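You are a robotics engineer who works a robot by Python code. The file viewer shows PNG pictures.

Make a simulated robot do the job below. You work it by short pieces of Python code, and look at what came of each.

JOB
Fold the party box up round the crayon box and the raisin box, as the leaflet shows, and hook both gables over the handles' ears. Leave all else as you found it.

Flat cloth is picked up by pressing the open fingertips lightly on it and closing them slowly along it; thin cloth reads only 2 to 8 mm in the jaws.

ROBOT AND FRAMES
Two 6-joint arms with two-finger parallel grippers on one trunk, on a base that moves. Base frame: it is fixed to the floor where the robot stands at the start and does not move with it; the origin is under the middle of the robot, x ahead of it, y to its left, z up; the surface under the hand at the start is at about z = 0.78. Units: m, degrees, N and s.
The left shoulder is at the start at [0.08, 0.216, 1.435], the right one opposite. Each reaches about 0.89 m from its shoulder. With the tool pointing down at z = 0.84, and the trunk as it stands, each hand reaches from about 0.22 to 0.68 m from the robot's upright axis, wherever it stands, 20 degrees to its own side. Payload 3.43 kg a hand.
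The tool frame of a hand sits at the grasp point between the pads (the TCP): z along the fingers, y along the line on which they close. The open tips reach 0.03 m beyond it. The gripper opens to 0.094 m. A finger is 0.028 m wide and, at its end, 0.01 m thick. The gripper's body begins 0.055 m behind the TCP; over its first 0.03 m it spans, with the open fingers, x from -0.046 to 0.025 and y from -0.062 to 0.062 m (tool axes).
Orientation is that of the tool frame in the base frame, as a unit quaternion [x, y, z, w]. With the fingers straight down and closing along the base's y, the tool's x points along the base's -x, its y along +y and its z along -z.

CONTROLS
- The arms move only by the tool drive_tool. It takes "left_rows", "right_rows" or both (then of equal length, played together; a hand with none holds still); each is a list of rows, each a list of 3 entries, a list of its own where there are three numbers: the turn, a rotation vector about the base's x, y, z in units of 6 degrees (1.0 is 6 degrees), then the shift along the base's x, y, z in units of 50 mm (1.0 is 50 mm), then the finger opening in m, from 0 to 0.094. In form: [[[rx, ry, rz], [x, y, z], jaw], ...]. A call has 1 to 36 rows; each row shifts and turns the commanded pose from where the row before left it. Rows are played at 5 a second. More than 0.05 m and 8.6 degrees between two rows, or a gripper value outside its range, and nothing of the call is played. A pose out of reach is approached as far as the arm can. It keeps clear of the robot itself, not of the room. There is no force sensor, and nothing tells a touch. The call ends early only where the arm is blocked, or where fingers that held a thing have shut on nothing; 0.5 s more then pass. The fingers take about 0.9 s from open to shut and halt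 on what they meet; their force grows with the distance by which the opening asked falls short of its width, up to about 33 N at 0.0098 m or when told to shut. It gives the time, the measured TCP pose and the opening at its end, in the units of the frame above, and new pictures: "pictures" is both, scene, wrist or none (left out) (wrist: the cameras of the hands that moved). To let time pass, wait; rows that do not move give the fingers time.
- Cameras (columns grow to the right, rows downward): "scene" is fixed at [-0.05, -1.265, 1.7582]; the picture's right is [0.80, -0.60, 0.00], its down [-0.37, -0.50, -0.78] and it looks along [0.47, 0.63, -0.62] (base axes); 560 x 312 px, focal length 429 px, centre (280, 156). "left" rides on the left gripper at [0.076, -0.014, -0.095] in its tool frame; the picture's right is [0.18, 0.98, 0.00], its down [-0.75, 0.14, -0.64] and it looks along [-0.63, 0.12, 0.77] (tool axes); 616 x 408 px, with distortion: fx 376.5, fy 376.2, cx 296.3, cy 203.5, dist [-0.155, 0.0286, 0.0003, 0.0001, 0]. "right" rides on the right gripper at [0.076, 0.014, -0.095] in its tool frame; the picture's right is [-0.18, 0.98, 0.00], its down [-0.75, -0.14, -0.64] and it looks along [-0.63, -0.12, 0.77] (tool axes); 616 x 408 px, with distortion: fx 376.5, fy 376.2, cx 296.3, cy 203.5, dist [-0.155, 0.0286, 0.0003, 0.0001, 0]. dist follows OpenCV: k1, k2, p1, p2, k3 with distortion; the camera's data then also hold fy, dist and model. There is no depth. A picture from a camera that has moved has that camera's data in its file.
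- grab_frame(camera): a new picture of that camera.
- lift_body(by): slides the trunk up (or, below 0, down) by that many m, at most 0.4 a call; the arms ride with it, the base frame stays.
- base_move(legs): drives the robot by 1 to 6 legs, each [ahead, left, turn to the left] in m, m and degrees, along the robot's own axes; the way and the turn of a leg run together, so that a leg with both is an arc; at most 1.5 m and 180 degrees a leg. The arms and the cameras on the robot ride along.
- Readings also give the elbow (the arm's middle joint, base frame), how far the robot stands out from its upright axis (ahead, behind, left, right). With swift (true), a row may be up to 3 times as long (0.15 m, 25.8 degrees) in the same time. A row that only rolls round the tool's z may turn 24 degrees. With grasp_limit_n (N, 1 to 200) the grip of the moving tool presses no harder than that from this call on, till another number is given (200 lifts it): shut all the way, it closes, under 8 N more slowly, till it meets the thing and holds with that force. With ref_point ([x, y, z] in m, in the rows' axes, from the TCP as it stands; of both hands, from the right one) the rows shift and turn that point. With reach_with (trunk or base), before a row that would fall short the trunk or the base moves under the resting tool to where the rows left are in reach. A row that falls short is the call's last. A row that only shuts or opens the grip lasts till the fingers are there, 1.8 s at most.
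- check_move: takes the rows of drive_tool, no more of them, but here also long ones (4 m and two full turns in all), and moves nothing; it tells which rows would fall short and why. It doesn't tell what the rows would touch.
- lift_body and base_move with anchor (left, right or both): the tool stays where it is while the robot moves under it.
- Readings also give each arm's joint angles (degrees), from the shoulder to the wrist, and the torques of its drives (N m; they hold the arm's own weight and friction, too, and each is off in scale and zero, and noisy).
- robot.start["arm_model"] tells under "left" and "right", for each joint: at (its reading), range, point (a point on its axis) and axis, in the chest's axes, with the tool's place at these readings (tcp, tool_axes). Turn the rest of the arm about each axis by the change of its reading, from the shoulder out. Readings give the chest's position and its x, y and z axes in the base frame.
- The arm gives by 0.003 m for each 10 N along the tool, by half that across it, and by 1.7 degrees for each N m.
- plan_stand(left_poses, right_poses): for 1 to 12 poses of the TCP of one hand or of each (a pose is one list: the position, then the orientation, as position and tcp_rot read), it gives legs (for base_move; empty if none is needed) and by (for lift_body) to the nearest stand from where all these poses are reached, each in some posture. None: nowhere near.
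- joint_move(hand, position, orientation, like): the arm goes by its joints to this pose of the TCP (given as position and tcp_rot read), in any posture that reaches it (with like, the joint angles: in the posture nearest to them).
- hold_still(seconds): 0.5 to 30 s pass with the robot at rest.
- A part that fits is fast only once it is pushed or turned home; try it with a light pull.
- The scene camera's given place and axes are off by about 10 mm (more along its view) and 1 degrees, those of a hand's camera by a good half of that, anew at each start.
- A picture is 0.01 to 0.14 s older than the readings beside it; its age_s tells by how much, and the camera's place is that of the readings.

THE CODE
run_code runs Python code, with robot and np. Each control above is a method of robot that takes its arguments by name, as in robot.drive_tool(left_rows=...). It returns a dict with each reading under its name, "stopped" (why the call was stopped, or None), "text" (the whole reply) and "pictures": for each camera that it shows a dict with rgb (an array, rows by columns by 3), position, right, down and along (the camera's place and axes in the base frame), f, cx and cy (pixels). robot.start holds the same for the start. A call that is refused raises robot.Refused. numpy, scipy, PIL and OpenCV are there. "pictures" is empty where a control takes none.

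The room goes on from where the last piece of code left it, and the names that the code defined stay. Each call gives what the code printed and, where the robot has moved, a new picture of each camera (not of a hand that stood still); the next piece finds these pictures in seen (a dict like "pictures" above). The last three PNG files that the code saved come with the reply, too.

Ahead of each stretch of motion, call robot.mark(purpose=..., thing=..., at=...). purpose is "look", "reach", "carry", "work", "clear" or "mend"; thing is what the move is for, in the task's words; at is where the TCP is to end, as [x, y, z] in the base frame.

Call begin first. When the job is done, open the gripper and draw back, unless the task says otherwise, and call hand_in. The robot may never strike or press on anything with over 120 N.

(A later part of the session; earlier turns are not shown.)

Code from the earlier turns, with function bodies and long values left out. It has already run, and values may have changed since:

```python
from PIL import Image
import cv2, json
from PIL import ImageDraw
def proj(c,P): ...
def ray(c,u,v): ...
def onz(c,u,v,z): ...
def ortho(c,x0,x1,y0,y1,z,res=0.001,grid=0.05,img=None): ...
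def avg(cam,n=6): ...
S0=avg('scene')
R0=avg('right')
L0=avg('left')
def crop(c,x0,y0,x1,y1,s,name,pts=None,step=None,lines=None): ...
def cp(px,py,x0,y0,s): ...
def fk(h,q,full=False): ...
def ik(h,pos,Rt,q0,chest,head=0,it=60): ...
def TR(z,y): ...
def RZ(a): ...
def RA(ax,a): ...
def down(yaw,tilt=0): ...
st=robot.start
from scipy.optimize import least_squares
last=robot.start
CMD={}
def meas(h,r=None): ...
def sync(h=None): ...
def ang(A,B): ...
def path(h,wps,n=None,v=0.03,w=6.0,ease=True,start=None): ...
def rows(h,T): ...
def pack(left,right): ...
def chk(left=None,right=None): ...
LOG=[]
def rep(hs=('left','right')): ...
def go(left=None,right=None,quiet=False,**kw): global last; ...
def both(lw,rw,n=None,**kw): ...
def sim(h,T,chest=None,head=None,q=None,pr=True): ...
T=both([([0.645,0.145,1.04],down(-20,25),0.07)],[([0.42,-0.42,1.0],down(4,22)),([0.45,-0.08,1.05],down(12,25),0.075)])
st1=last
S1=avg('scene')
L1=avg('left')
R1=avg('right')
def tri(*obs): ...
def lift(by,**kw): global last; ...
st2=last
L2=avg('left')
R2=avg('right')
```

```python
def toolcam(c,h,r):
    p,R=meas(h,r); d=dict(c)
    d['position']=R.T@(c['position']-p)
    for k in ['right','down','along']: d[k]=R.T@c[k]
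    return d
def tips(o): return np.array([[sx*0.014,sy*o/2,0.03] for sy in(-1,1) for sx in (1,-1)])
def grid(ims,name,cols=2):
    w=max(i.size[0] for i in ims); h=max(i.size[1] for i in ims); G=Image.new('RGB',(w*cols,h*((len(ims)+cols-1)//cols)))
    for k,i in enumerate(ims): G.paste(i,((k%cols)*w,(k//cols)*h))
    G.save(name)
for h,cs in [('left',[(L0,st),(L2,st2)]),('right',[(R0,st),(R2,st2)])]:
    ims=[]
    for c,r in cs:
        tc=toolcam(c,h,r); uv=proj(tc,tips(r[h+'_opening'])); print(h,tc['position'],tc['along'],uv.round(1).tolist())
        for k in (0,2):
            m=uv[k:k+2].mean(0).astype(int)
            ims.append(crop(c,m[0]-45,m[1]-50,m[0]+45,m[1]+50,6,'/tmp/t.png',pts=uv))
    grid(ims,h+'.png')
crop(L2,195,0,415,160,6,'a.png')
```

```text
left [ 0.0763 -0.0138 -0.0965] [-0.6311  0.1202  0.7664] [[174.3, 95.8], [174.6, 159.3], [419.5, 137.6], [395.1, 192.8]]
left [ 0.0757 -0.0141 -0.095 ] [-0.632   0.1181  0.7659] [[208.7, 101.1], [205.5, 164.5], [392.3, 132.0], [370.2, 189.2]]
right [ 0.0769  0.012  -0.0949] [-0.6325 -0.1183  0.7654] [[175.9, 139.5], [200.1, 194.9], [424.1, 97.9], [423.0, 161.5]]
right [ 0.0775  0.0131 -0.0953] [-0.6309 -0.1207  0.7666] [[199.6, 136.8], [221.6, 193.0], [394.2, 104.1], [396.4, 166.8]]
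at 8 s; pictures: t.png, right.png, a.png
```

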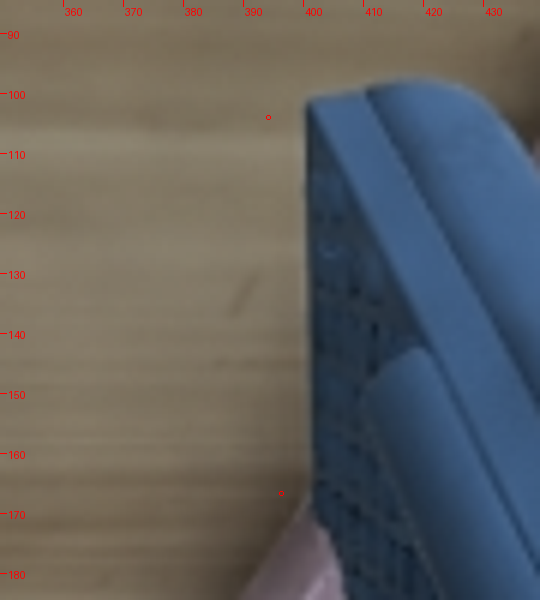

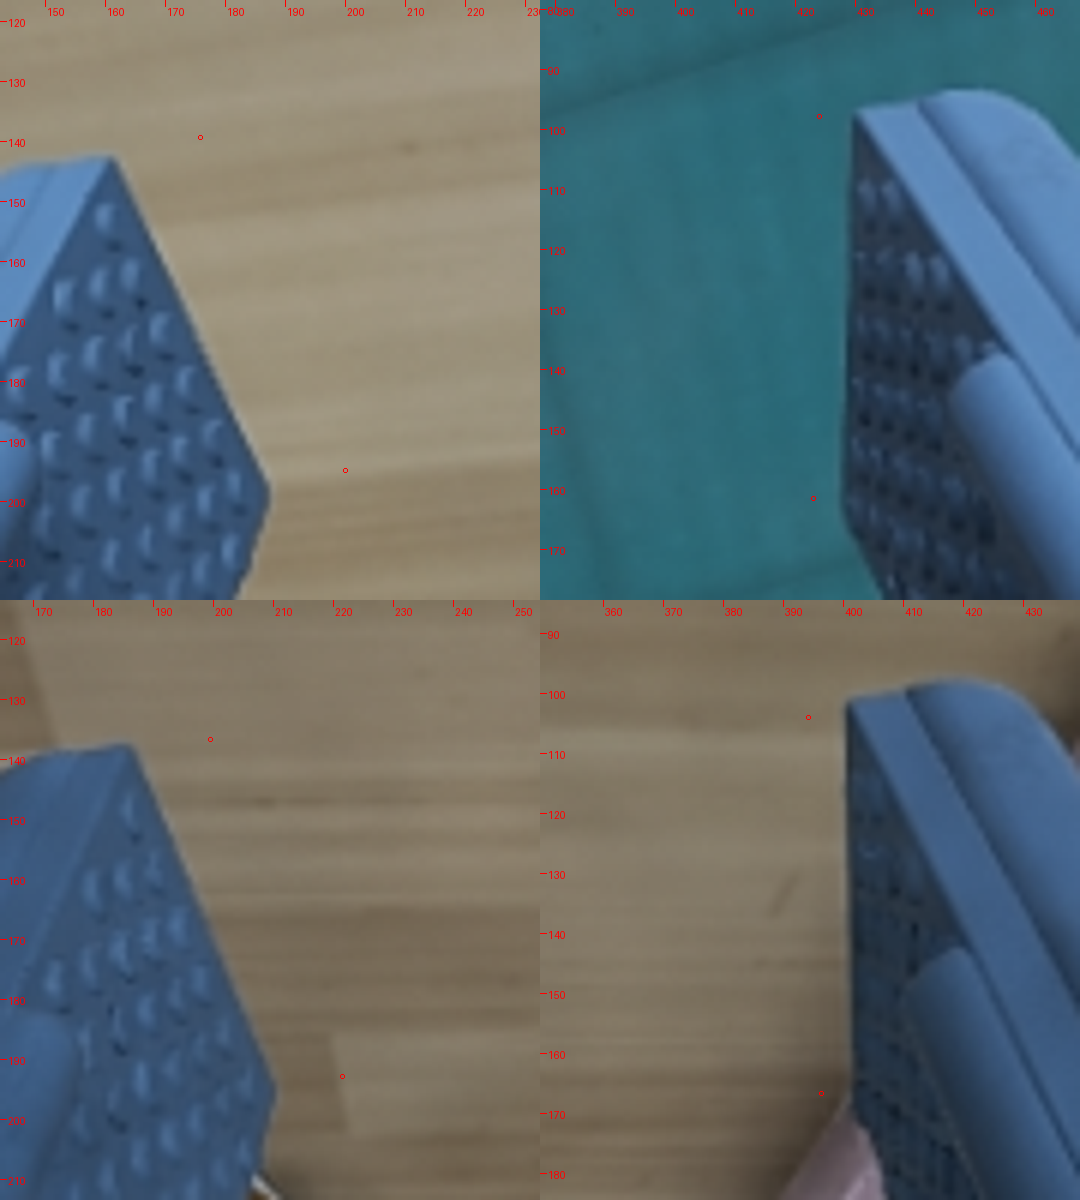

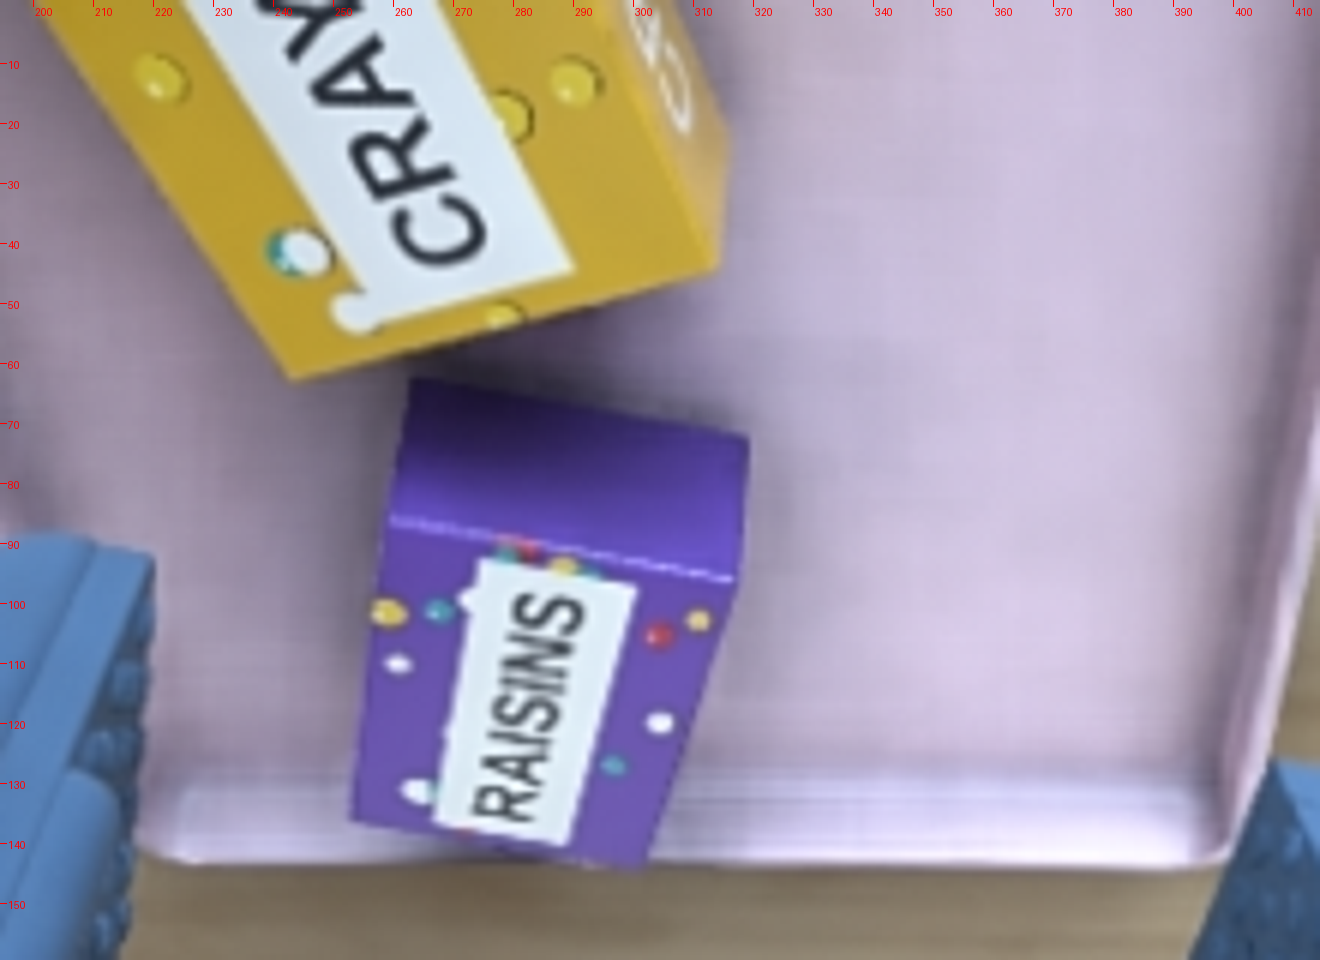

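```python
def crop(c,x0,y0,x1,y1,s,name=None,pts=None,step=None,lines=None,gain=1):
    a=np.clip(c['rgb'][y0:y1,x0:x1]*float(gain),0,255).astype(np.uint8)
    im=Image.fromarray(a).resize((a.shape[1]*s,a.shape[0]*s),Image.BICUBIC)
    d=ImageDraw.Draw(im); step=step or (10 if s>=5 else 20 if s>=3 else 50)
    for x in range((x0//step+1)*step,x1,step):
        u=(x-x0+.5)*s; d.line([u,0,u,6],fill='red'); d.text((u+2,6),str(x),fill='red')
    for y in range((y0//step+1)*step,y1,step):
        v=(y-y0+.5)*s; d.line([0,v,6,v],fill='red'); d.text((8,v-4),str(y),fill='red')
    if pts is not None:
        for p in pts:
            u,v=(p[0]-x0+.5)*s,(p[1]-y0+.5)*s; d.ellipse([u-2,v-2,u+2,v+2],outline='red')
    if lines is not None:
        for L in lines: d.line([((p[0]-x0+.5)*s,(p[1]-y0+.5)*s) for p in L],fill='yellow')
    if name: im.save(name)
    return im
grid([crop(L0,140,70,240,170,6),crop(L0,380,110,480,210,6),crop(L1,170,70,270,170,6),crop(L1,350,110,450,210,6)],'a.png')
grid([crop(R1,380,20,480,120,6),crop(R2,430,90,530,190,6),crop(L1,250,0,350,100,6)],'b.png')
crop(S1,195,160,335,265,9,'c.png')
```

```text
at 8 s; pictures: a.png, b.png, c.png
```

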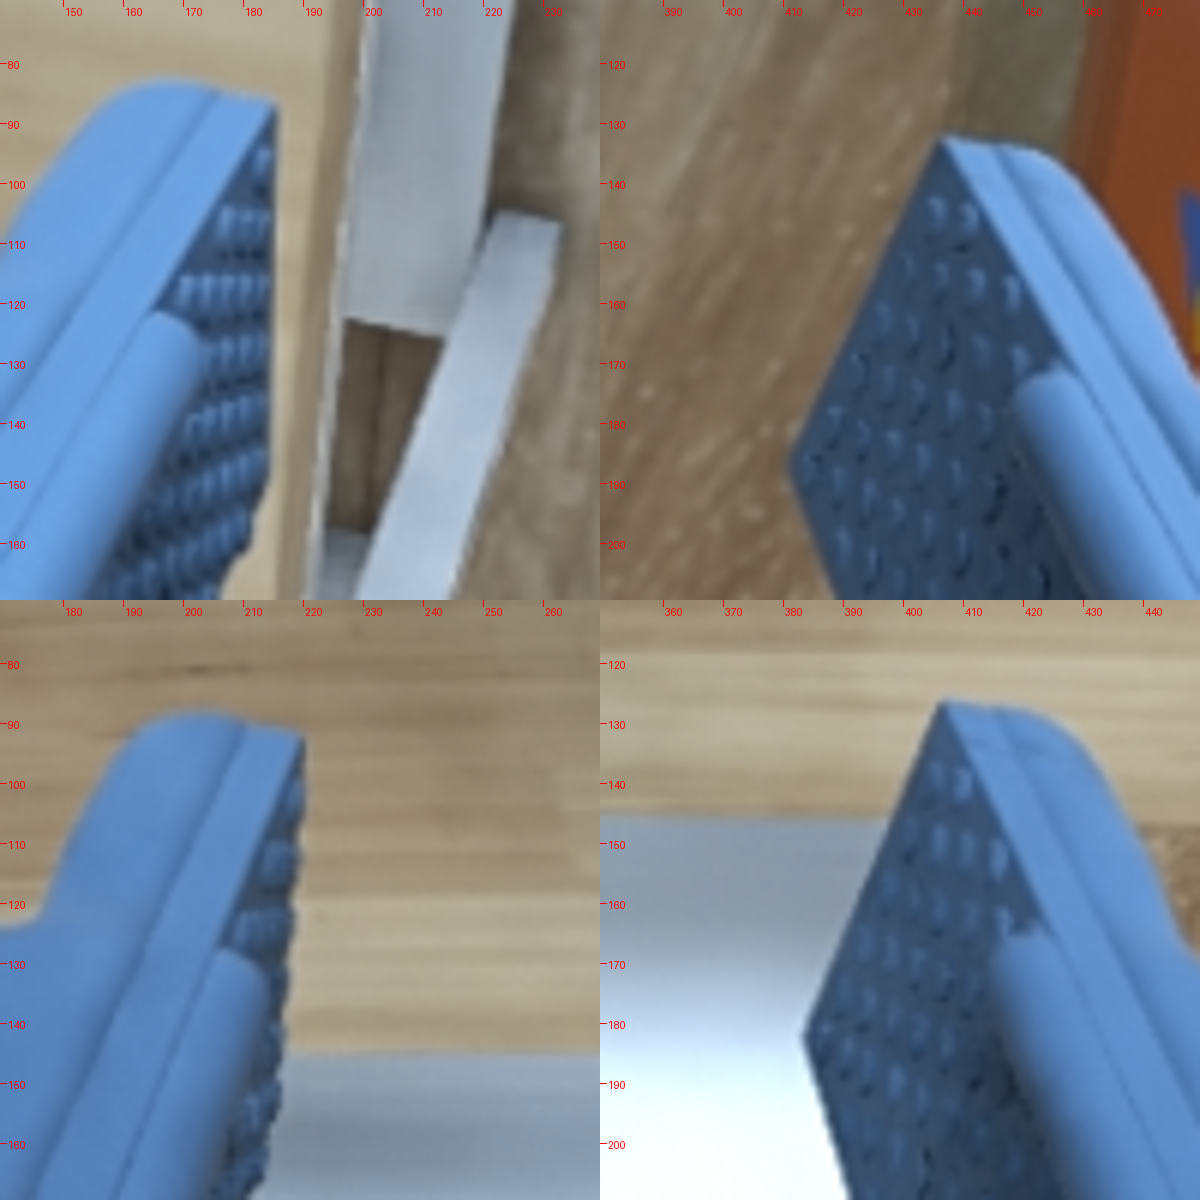

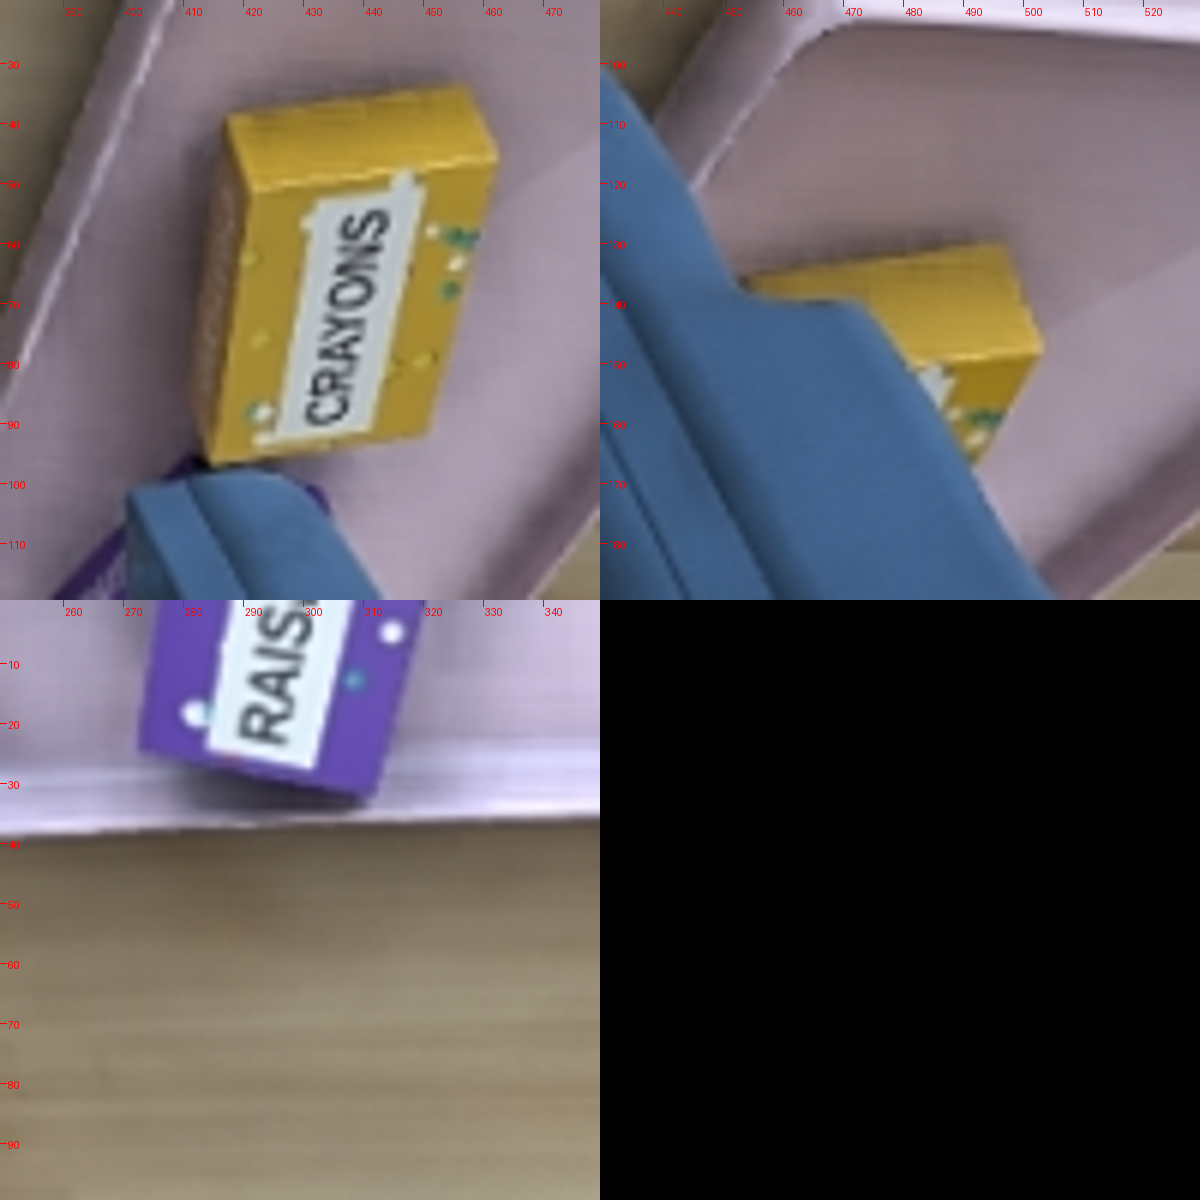

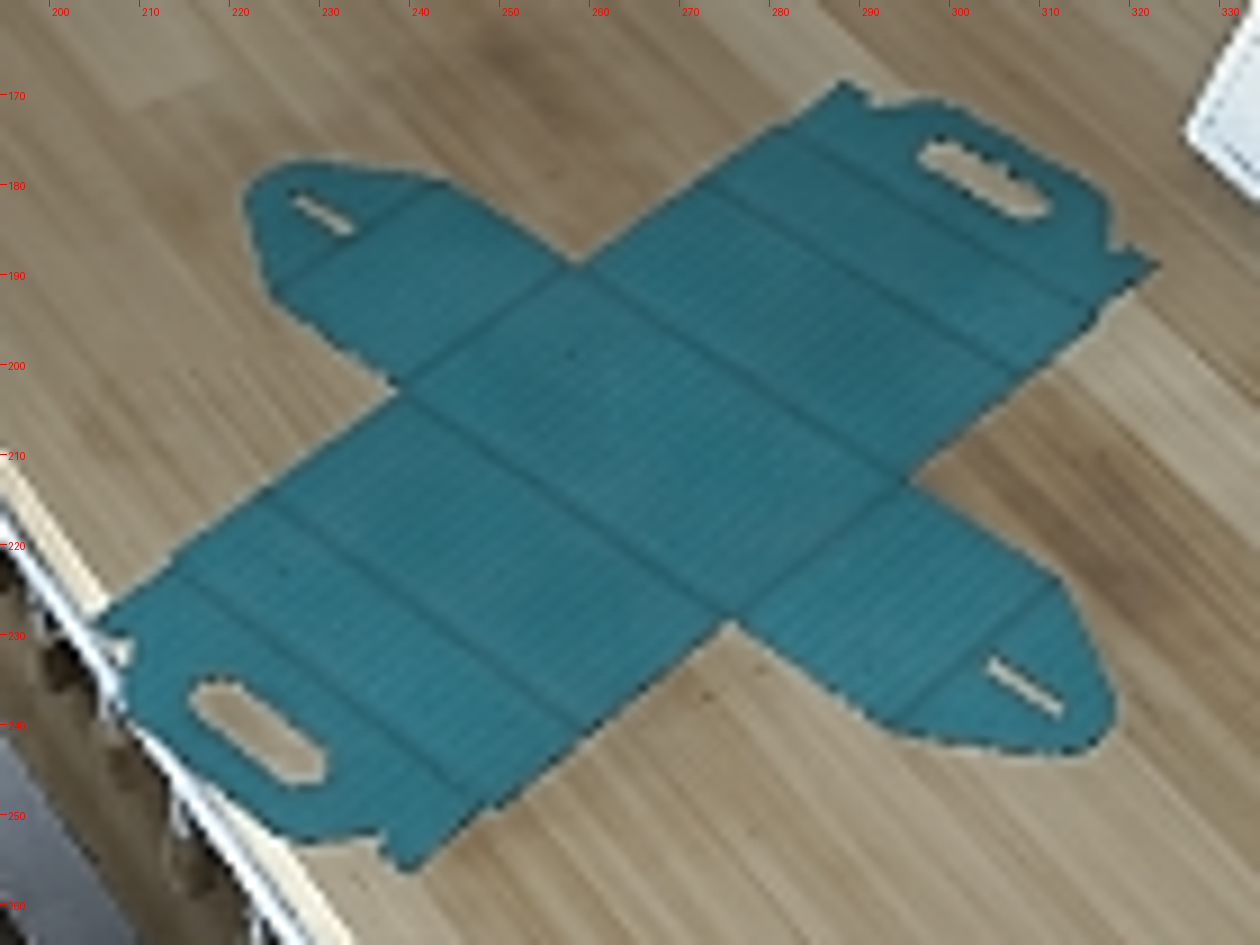

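```python
def orth(M): U,_,V=np.linalg.svd(M); return U@V
NOM={'left':(np.array([0.0763,-0.0142,-0.095]),orth(np.array([[0.1841,0.9829,0],[-0.7537,0.1411,-0.642],[-0.631,0.1182,0.7667]]).T)),
     'right':(np.array([0.0763,0.0142,-0.095]),orth(np.array([[-0.1841,0.9829,0],[-0.7537,-0.1411,-0.642],[-0.631,-0.1182,0.7667]]).T)),
     'scene':(S0['position'].copy(),orth(np.stack([S0['right'],S0['down'],S0['along']],1)))}
INTR={'left':L0,'right':R0,'scene':S0}
OFF={k:np.zeros(6) for k in NOM}
def toolpose(h,c,r=None):
    if h=='scene': return np.zeros(3),np.eye(3)
    R=orth(np.stack([c['right'],c['down'],c['along']],1))@NOM[h][1].T; p=c['position']-R@NOM[h][0]
    if r is not None:
        p2,R2=meas(h,r); p=(p+p2)/2; R=orth(R+R2)
    return p,R
def mkcam(h,p,R,off=None,rgb=None):
    o=OFF[h] if off is None else off
    Rc=R@NOM[h][1]@cv2.Rodrigues(o[3:].copy())[0]
    d={k:INTR[h][k] for k in ['f','cx','cy','fy','dist'] if k in INTR[h]}
    d.update(position=p+R@(NOM[h][0]+o[:3]),right=Rc[:,0],down=Rc[:,1],along=Rc[:,2],rgb=rgb); return d
V={}
def addv(n,h,c,r=None): V[n]=(h,)+toolpose(h,c,r)+(c['rgb'],)
def C(n): h,p,R,rgb=V[n]; return mkcam(h,p,R,rgb=rgb)
for n,h,c,r in [('L0','left',L0,st),('L1','left',L1,st1),('L2','left',L2,st2),('R0','right',R0,st),('R1','right',R1,st1),('R2','right',R2,st2),('S0','scene',S0,None),('S1','scene',S1,None)]:
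    addv(n,h,c,r)
    if r: print(n,toolpose(h,c)[0],meas(h,r)[0])
# fingertip obs: hand, opening, (sx,sy), uv
TIP=[('right',.094,(1,-1),(161.2,142.3)),('right',.094,(-1,-1),(187.8,198.7)),('right',.094,(1,1),(429.5,96.4)),('right',.094,(-1,1),(427.5,163)),
('right',.0738,(1,-1),(186.5,137.4)),('right',.0738,(-1,-1),(210.8,195.5)),('right',.0738,(1,1),(400.3,101)),('right',.0738,(-1,1),(401,168.3)),
('left',.094,(1,-1),(185.7,86.4)),('left',.094,(-1,-1),(184.3,149)),('left',.094,(1,1),(436.4,131.7)),('left',.094,(-1,1),(410.8,187)),
('left',.069,(1,-1),(220.2,91.7)),('left',.069,(1,1),(406.4,125.8)),('left',.069,(-1,1),(383.3,182.5))]
OBS={}; GZ={}; KNOWN=[]
def ob(pt,g=None,**kw):
    OBS.setdefault(pt,{}).update(kw)
    if g: GZ[pt]=g
ob('c1','ct',R1=(421,51.3),S0=cp(505,458,175,80,14)); ob('c2','ct',R1=(462.5,45),R2=(503.5,147.8),S0=cp(395,408,175,80,14))
ob('c3','ct',R1=(414,97.2),L2=(243,63),S0=cp(690,358,175,80,14)); ob('c4','ct',R1=(450.5,91.8),L2=(314.2,44),S0=cp(590,308,175,80,14))
ob('c5','tr',R1=(457,33.2),R2=(496.5,129.5)); ob('c6','tr',R1=(417,38.8),S0=cp(505,507,175,80,14))
ob('c7','ct',R1=(422.8,88.3),L2=(244.3,41.4)); ob('c8','ct',R1=(441,91.2),L2=(290.5,44.5))
ob('r1','rt',L2=(252.8,136),L1=(272.3,24.4),S0=cp(912,295,175,80,14)); ob('r2','rt',L2=(302,144.3),L1=(311.8,32.3),S0=cp(880,238,175,80,14))
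ob('r3','rt',L2=(304.5,119.9),L1=(314.8,4.8)); ob('r4','rt',L2=(259.3,86),S0=cp(728,322,175,80,14)); ob('r5','rt',L2=(317.3,96),S0=cp(700,262,175,80,14))
ob('r6','tr',L2=(263,62.5),S0=cp(733,380,175,80,14))
for i,(a,b) in enumerate([((647,105),(730,620)),((767,522),(910,480)),((230,240),(888,730)),((415,623),(1060,575)),((892,980),(1161,265)),((222,476),(1025,687)),((955,967),(1128,245))]):
    ob('b%d'%i,'card',R0=cp(*a,240,80,5),S1=cp(*b,195,160,9))
KNOWN+=[('S0','R0',[0.014,-0.053,0.03],cp(722,512,185,160,8)),('S0','R0',[0.014,0.049,0.03],cp(545,328,185,160,8))]
def BA(verbose=True):
    global PT,ZG,FING
    pts=list(OBS); gs=sorted(set(GZ.values())); vs=sorted({v for o in OBS.values() for v in o if V[v][0]!='scene'}|{k[1] for k in KNOWN}|{k[0] for k in KNOWN if V[k[0]][0]!='scene'})
    P0=np.array([tri(*[(C(v),uv) for v,uv in OBS[p].items()])[0] for p in pts])
    x0=np.r_[OFF['left'],OFF['right'],OFF['scene'],0.002,0.014,0.03,[np.mean([P0[i,2] for i,p in enumerate(pts) if GZ.get(p)==g]) for g in gs],np.zeros(6*len(vs)),P0.ravel()]
    def f(x,pr=False):
        o={'left':x[:6],'right':x[6:12],'scene':x[12:18]}; fg=x[18:21]; z=dict(zip(gs,x[21:21+len(gs)])); k=21+len(gs)
        dv=dict(zip(vs,x[k:k+6*len(vs)].reshape(-1,6))); P=x[k+6*len(vs):].reshape(-1,3)
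        r=[o['left'][:3]/.004,o['left'][3:]/.008,o['right'][:3]/.004,o['right'][3:]/.008,o['scene'][:3]/.012,o['scene'][3:]/.015,(fg-[.0015,.014,.03])/[.002,.0007,.0005]]
        cams={}; tp={}
        for v in V:
            h,p,R,_=V[v]
            if v in dv: p=p+dv[v][:3]; R=R@cv2.Rodrigues(dv[v][3:].copy())[0]; r+=[dv[v][:3]/.0005,dv[v][3:]/.001]
            elif h!='scene': continue
            cams[v]=mkcam(h,p,R,o[h]); tp[v]=(p,R)
        tc={h:mkcam(h,np.zeros(3),np.eye(3),o[h]) for h in ['left','right']}
        for h,op,(sx,sy),uv in TIP:
            e=proj(tc[h],[sx*fg[1],sy*(op/2+fg[0]),fg[2]])-uv; r.append(e/.5)
            if pr and abs(e).max()>1: print('tip',h,op,sx,sy,e)
        for v,tv,q,uv in KNOWN:
            e=proj(cams[v],tp[tv][0]+tp[tv][1]@q)-uv; r.append(e/.8)
            if pr and abs(e).max()>1: print('known',v,e)
        for i,p in enumerate(pts):
            for v,uv in OBS[p].items():
                e=proj(cams[v],P[i])-uv; r.append(e/.5)
                if pr and abs(e).max()>1: print(p,v,e)
            if p in GZ: r.append([(P[i,2]-z[GZ[p]])/.0003])
        for g,(m,s) in ZPRI.items():
            if g in z: r.append([(z[g]-m)/s])
        r.append([(z['tr']-z['card']-0.001)/.0015])
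        return np.concatenate(r)
    s=least_squares(f,x0,x_scale=1e-3,loss='soft_l1',f_scale=2); x=s.x; f(x,True)
    sd=np.sqrt(np.diag(np.linalg.inv(s.jac.T@s.jac)))
    OFF.update(left=x[:6],right=x[6:12],scene=x[12:18]); FING=x[18:21]; ZG=dict(zip(gs,x[21:21+len(gs)]))
    PT=dict(zip(pts,x[21+len(gs)+6*len(vs):].reshape(-1,3)))
    print('cost',s.cost,OFF,FING,ZG); print('sd',sd[:21+len(gs)])
ZPRI={'card':(0.7816,0.004)}
BA()
for k,v in PT.items(): print(k,v)
```

```text
L0 [0.5038 0.5083 0.9758] [0.5038 0.5077 0.9743]
L1 [0.6442 0.1455 1.0404] [0.6447 0.145  1.0406]
L2 [0.644  0.1449 0.9121] [0.6434 0.145  0.9117]
R0 [ 0.4006 -0.6186  0.9689] [ 0.401  -0.6164  0.9688]
R1 [ 0.4499 -0.0801  1.0495] [ 0.449  -0.0799  1.0507]
R2 [ 0.4488 -0.0817  0.9205] [ 0.4497 -0.0801  0.9207]
tip right 0.0738 -1 1 [ 0.4717 -1.2661]
cost 17.64104746755157 {'left': array([-0.0039, -0.0037, -0.003 ,  0.0018, -0.0021, -0.0085]), 'right': array([-0.0031, -0.0001,  0.0079, -0.0073, -0.0045, -0.0002]), 'scene': array([-0.0052, -0.005 , -0.0084,  0.0021,  0.0103,  0.0078])} [0.0011 0.0138 0.0299] {'card': np.float64(0.7818606531430763), 'ct': np.float64(0.8028944171085173), 'rt': np.float64(0.8053244900957285), 'tr': np.float64(0.7833698648200869)}
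sd [0.0009 0.0008 0.0012 0.0052 0.0051 0.0021 0.0007 0.0005 0.0011 0.0028 0.0034 0.0016 0.006  0.0031 0.0084 0.004  0.0039 0.0045 0.0004 0.0001 0.0005 0.0018
 0.0014 0.0015 0.0016]
c1 [0.6147 0.0754 0.8029]
c2 [0.6044 0.1186 0.8029]
c3 [0.6879 0.0905 0.8029]
c4 [0.6781 0.1347 0.8028]
c5 [0.6048 0.1186 0.7833]
c6 [0.6147 0.0759 0.7834]
c7 [0.6719 0.0961 0.803 ]
c8 [0.6771 0.1216 0.8029]
r1 [0.7579 0.0774 0.8053]
r2 [0.7708 0.1129 0.8053]
r3 [0.7414 0.1196 0.8053]
r4 [0.7056 0.0964 0.8053]
r5 [0.7178 0.1316 0.8053]
r6 [0.7064 0.0956 0.7834]
b0 [ 0.4621 -0.5719  0.7819]
b1 [ 0.5492 -0.5559  0.7818]
b2 [ 0.474  -0.6412  0.7819]
b3 [ 0.5614 -0.6234  0.7819]
b4 [ 0.6907 -0.5289  0.7818]
b5 [ 0.5207 -0.6525  0.7818]
b6 [ 0.6889 -0.5141  0.7819]
at 8 s; pictures: none, as the robot has not moved
```

```python
grid([ortho(C('L2'),0.52,0.82,0.0,0.26,0.797,0.0005,grid=0.02),ortho(C('R1'),0.52,0.82,0.0,0.26,0.797,0.0005,grid=0.02)],'a.png')
def hd(a): return np.array([np.cos(np.radians(a)),np.sin(np.radians(a)),0])
Z=np.array([0,0,1.])
gL=np.array([0.738,0.1046,0.8215])-0.010*hd(-19.7); RL=down(-19.7,25)
gR=np.array([0.646,0.105,0.821])-0.010*hd(12); RR=down(12,25)
TL=path('left',[(gL-0.012*hd(-19.7)+0.045*Z,RL,0.056),(gL,RL,0.056)],v=0.02)
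sim('left',TL); sim('right',path('right',[(gR,RR)]))
print('teal',tri((C('S1'),(260,91)),(C('R1'),(85,283))))
print('pinkR',tri((C('S1'),(321,80)),(C('R1'),(10,365))))
ortho(C('S1'),0.2,0.8,-0.8,-0.2,0.7819,0.0005).save('b.png')
```

```text
left maxerr 0.0000 min [ -8.  26.   0.  51.   5. -91. -13.] max [ -5.  38.   0.  89.   6. -65. -12.] step 5.0 elbow zmin 0.995 end [ -8.  38.   0.  51.   5. -65. -13.]
right maxerr 0.0000 min [ -33.    1.    0.   57.   -9. -102.    9.] max [-23.  35.   0. 126.  -5. -69.  22.] step 7.0 elbow zmin 0.944 end [-33.  35.   0.  57.  -9. -69.  22.]
teal (array([ 0.645 , -0.2419,  1.0278]), [0.0072, 0.0072])
pinkR (array([ 0.7761, -0.3933,  1.0895]), [0.0083, 0.0083])
at 8 s; pictures: a.png, b.png
```

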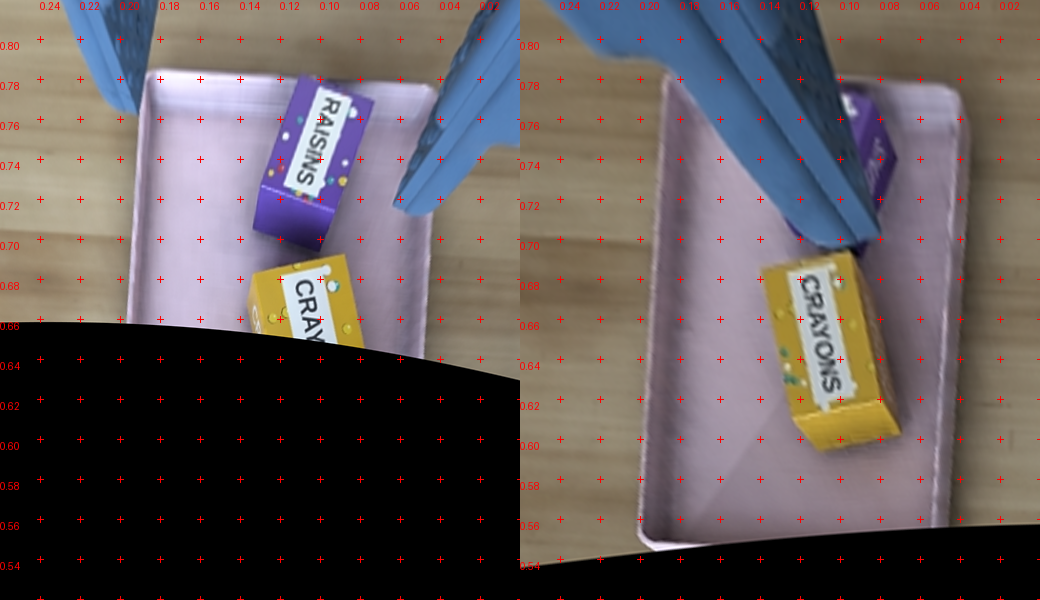

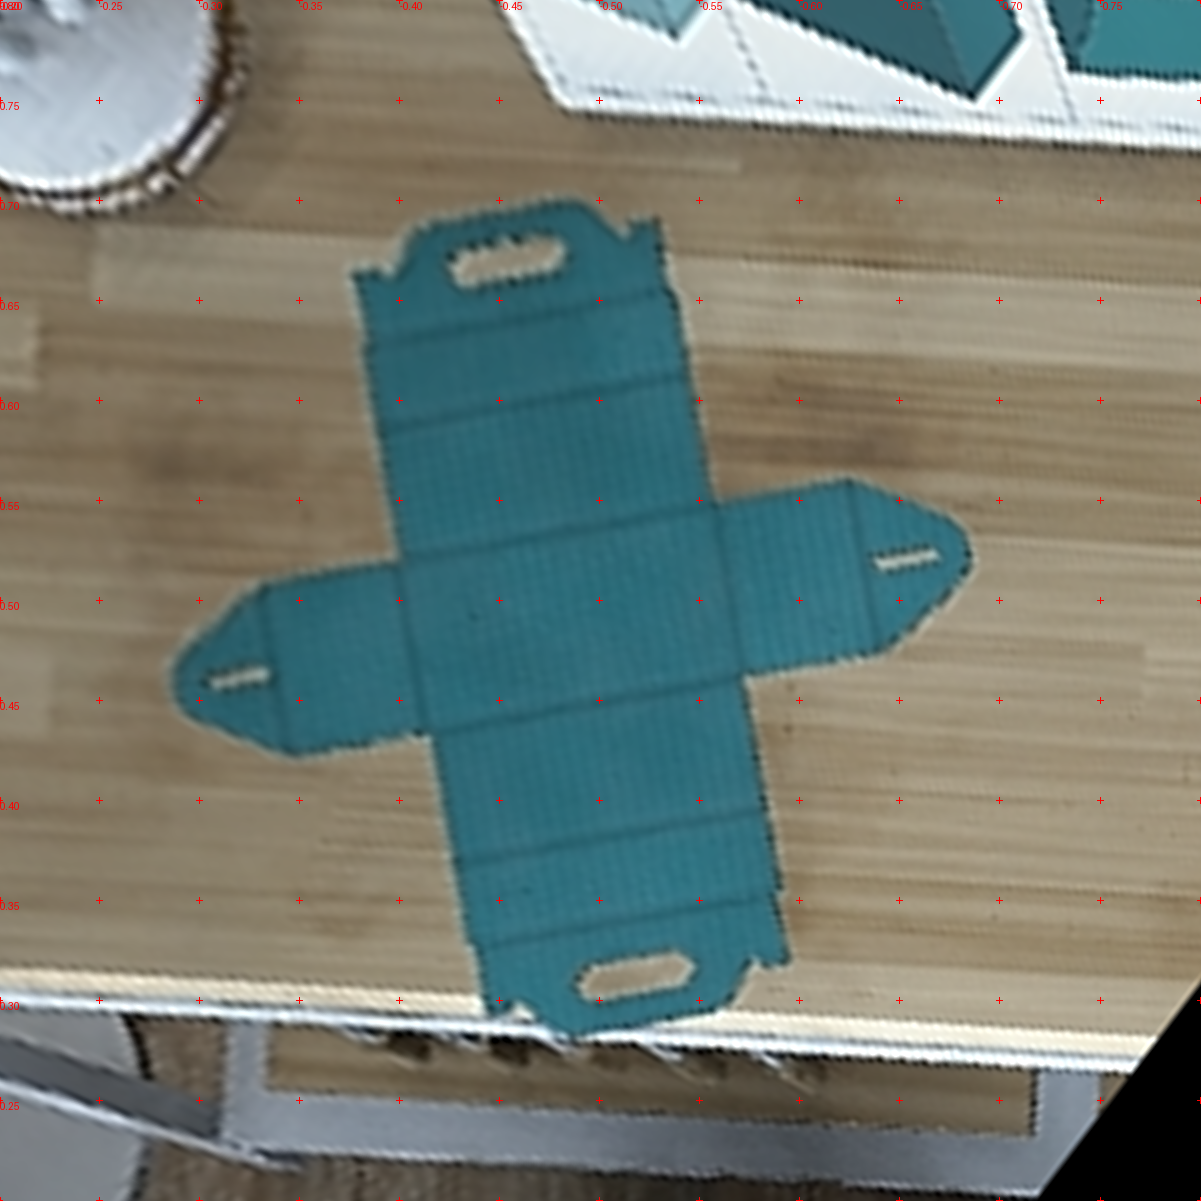

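```python
def snap(n,hs=('left','right','scene'),k=4):
    for h in hs: addv(h[0].upper()+str(n),h,avg(h,k),last if h!='scene' else None)
def hold(h,j=None,n=1): return [[CMD[h][0],CMD[h][1],CMD[h][2] if j is None else j]]*n
robot.mark(purpose='reach',thing='raisin box',at=gL.tolist())
go(left=TL+[[gL,RL,0.056],[gL,RL,0.0]],grasp_limit_n=10)
snap(3)
```

```text
t 12.0 chest [0.001, 0.0001, 1.3057]
left p [0.7304 0.1078 0.8198] err mm [ 1.8 -0.2 -1.7] rot [ 0.04 -0.46  0.03] open 0.0374 q [-8.0, 38.4, 0.0, 51.2, 5.3, -64.7, -13.0] tq [0.62, 19.23, 0.01, 7.89, 0.17, 0.49, -0.04]
at 12 s; pictures: scene, left
```

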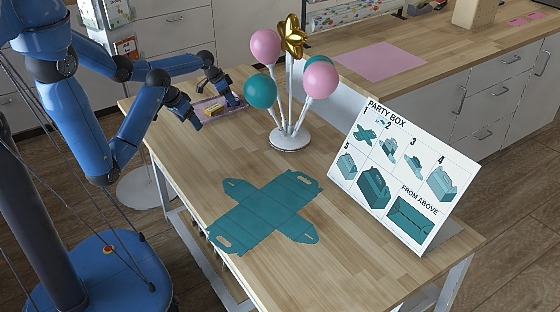

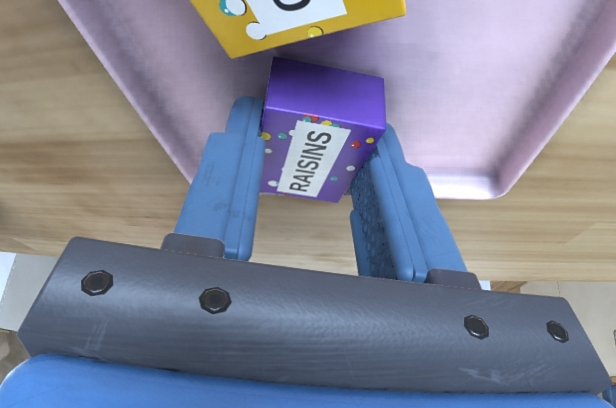

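```python
lw=[(gL+[-0.005,0.002,0.05],RL),([0.62,0.23,0.89],down(-15,25)),([0.53,0.31,0.89],down(-10,25))]
rw=[([0.47,-0.07,0.92],RR),(gR+[-0.04,-0.015,0.07],RR,0.064),(gR+[-0.006,-0.001,0.035],RR,0.064)]
TL=path('left',lw,n=14); TR_=hold('right',n=6)+path('right',rw+[(gR,RR,0.064)],n=18)+[[gR,RR,0.064],[gR,RR,0.0]]
a=sim('left',TL+[TL[-1]]*12); b=sim('right',TR_)
print('tcp gap',min(np.linalg.norm(x[0]-y[0]) for x,y in zip(TL+[TL[-1]]*12,TR_)),'wrist gap',np.linalg.norm(a[2][:,4]-b[2][:,4],axis=1).min())
r=robot.check_move(**{k+'_rows':rows(k,v) for k,v in pack(TL,TR_).items()}); print(r['text'])
if 'every row is in reach' in r['text'] and np.linalg.norm(a[2][:,4]-b[2][:,4],axis=1).min()>0.18:
    robot.mark(purpose='reach',thing='crayon box',at=gR.tolist())
    go(left=TL,right=TR_,grasp_limit_n=10); snap(4)
```

```text
left maxerr 0.0000 min [ -8.   8.   0.  56.   5. -97. -23.] max [ 17.  38.   0. 112.  11. -69. -12.] step 7.0 elbow zmin 0.952 end [ 17.   8.   0. 112.  11. -97. -23.]
right maxerr 0.0000 min [ -34.   -1.    0.   57.   -9. -103.    8.] max [-23.  35.   0. 128.  -5. -69.  22.] step 6.0 elbow zmin 0.943 end [-33.  35.   0.  57.  -9. -69.  22.]
tcp gap 0.2301127256677886 wrist gap 0.2612854491068636
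every row is in reach
t 16.0 chest [0.0009, -0.0004, 1.3057]
left p [0.5314 0.3075 0.8883] err mm [ 1.4 -2.5 -1.7] rot [ 0.13 -0.41 -0.3 ] open 0.0229 q [16.6, 7.6, 0.0, 111.6, 11.1, -96.3, -23.6] tq [0.81, 11.1, 0.05, 7.1, 0.31, 0.67, -0.01]
right p [0.5734 0.0695 0.9003] err mm [-62.8 -33.4  79.3] rot [ 0.24 -0.28 -0.2 ] open 0.0651 q [-33.2, 24.1, 0.0, 89.9, -8.8, -90.2, 19.5] tq [-1.06, 14.84, 0.11, 7.55, -0.19, 0.36, -0.05]
STOPPED t: 16.0
left_position: [0.5314, 0.3075, 0.8883]
left_tcp_rot: [0.088, 0.972, -0.018, 0.219]
left_opening: 0.0229
left_joint angles: [16.6, 7.6, 0.0, 111.6, 11.1, -96.3, -23.6]
left_joint torques: [0.81, 11.1, 0.05, 7.1, 0.31, 0.67, -0.01]
left_elbow: [0.1626, 0.2387, 0.9524]
right_position: [0.5734, 0.0695, 0.9003]
right_tcp_rot: [-0.1, 0.971, 0.024, 0.218]
right_opening: 0.0651
right_joint angles: [-33.2, 24.1, 0.0, 89.9, -8.8, -90.2, 19.5]
right_joint torques: [-1.06, 14.84, 0.11, 7.55, -0.19, 0.36, -0.05]
right_elbow: [0.2319, -0.1173, 0.9893]
left joints allow a turn about the tool's z of: [140.0, -190.0]
right joints allow a turn about the tool's z of: [150.0, -190.0]
trunk travel left (down, up): [-0.637, 0.203]
robot x, y, heading: [0.003, 0.003, 0.0]
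stands out: [0.606, 0.332, 0.373, 0.313]
chest position: [0.0009, -0.0004, 1.3057]
chest axes: [[1.0, 0.0, 0.0], [0.0, 1.0, 0.0003], [0.0, -0.0003, 1.0]]
stopped in row 17 (left hand): the held thing left the tool; the commanded pose is now the measured one
Traceback (most recent call last):
  File "code14", line 10, in <module>
    go(left=TL,right=TR_,grasp_limit_n=10); snap(4)
    ~~^^^^^^^^^^^^^^^^^^^^^^^^^^^^^^^^^^^^
  File "code5", line 50, in go
    print('STOPPED',r['text']); sync(); raise RuntimeError('stopped')
                                        ^^^^^^^^^^^^^^^^^^^^^^^^^^^^^
RuntimeError: stopped
at 16 s; pictures: scene, right, left
```

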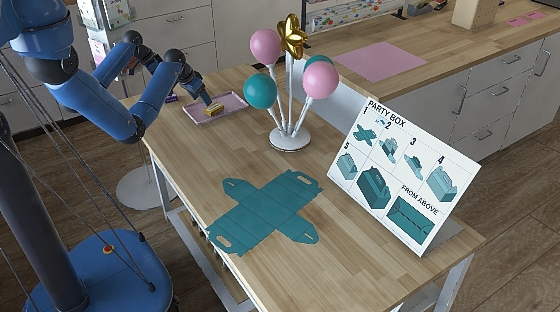

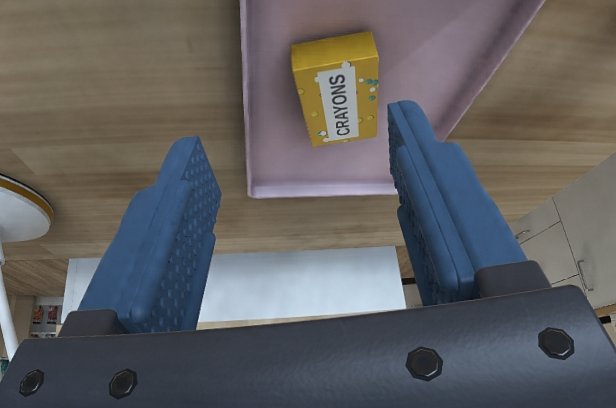

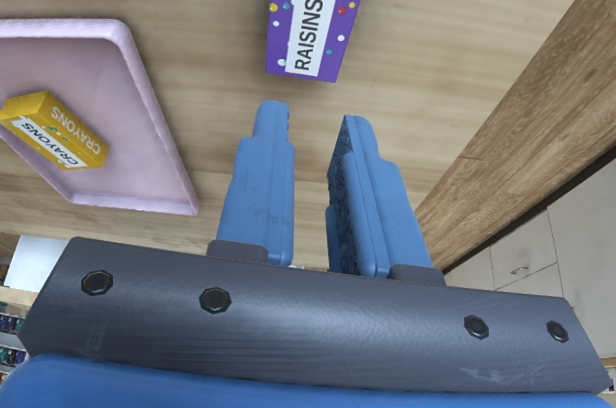

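```python
print([round(x[2],4) for x in TL])
print(LOG[-2]['text'])
snap(4)
grid([crop(C('L3'),220,40,420,220,5)],'a.png',1)
crop(C('L4'),230,0,400,190,6,'b.png')
crop(C('R4'),270,15,410,165,7,'c.png')
```

```text
[0.0, 0.0, 0.0, 0.0, 0.0, 0.0, 0.0, 0.0, 0.0, 0.0, 0.0, 0.0, 0.0, 0.0]
t: 12.0
left_position: [0.7304, 0.1078, 0.8198]
left_tcp_rot: [0.167, 0.961, -0.036, 0.217]
left_opening: 0.0374
left_joint angles: [-8.0, 38.4, 0.0, 51.2, 5.3, -64.7, -13.0]
left_joint torques: [0.62, 19.23, 0.01, 7.89, 0.17, 0.49, -0.04]
left_elbow: [0.3324, 0.1794, 1.0436]
right_position: [0.4496, -0.0801, 0.9202]
right_tcp_rot: [-0.103, 0.971, 0.021, 0.215]
right_opening: 0.0738
right_joint angles: [-22.6, -0.5, 0.0, 128.1, -4.8, -103.0, 8.5]
right_joint torques: [-1.38, 6.66, -0.04, 6.54, -0.12, 0.42, -0.03]
right_elbow: [0.1113, -0.2039, 0.9426]
left joints allow a turn about the tool's z of: [160.0, -180.0]
trunk travel left (down, up): [-0.636, 0.204]
robot x, y, heading: [0.003, 0.003, 0.0]
stands out: [0.762, 0.332, 0.305, 0.307]
chest position: [0.001, 0.0001, 1.3057]
chest axes: [[1.0, 0.0001, -0.0001], [-0.0001, 1.0, 0.0], [0.0001, 0.0, 1.0]]
at 17 s; pictures: a.png, b.png, c.png
```

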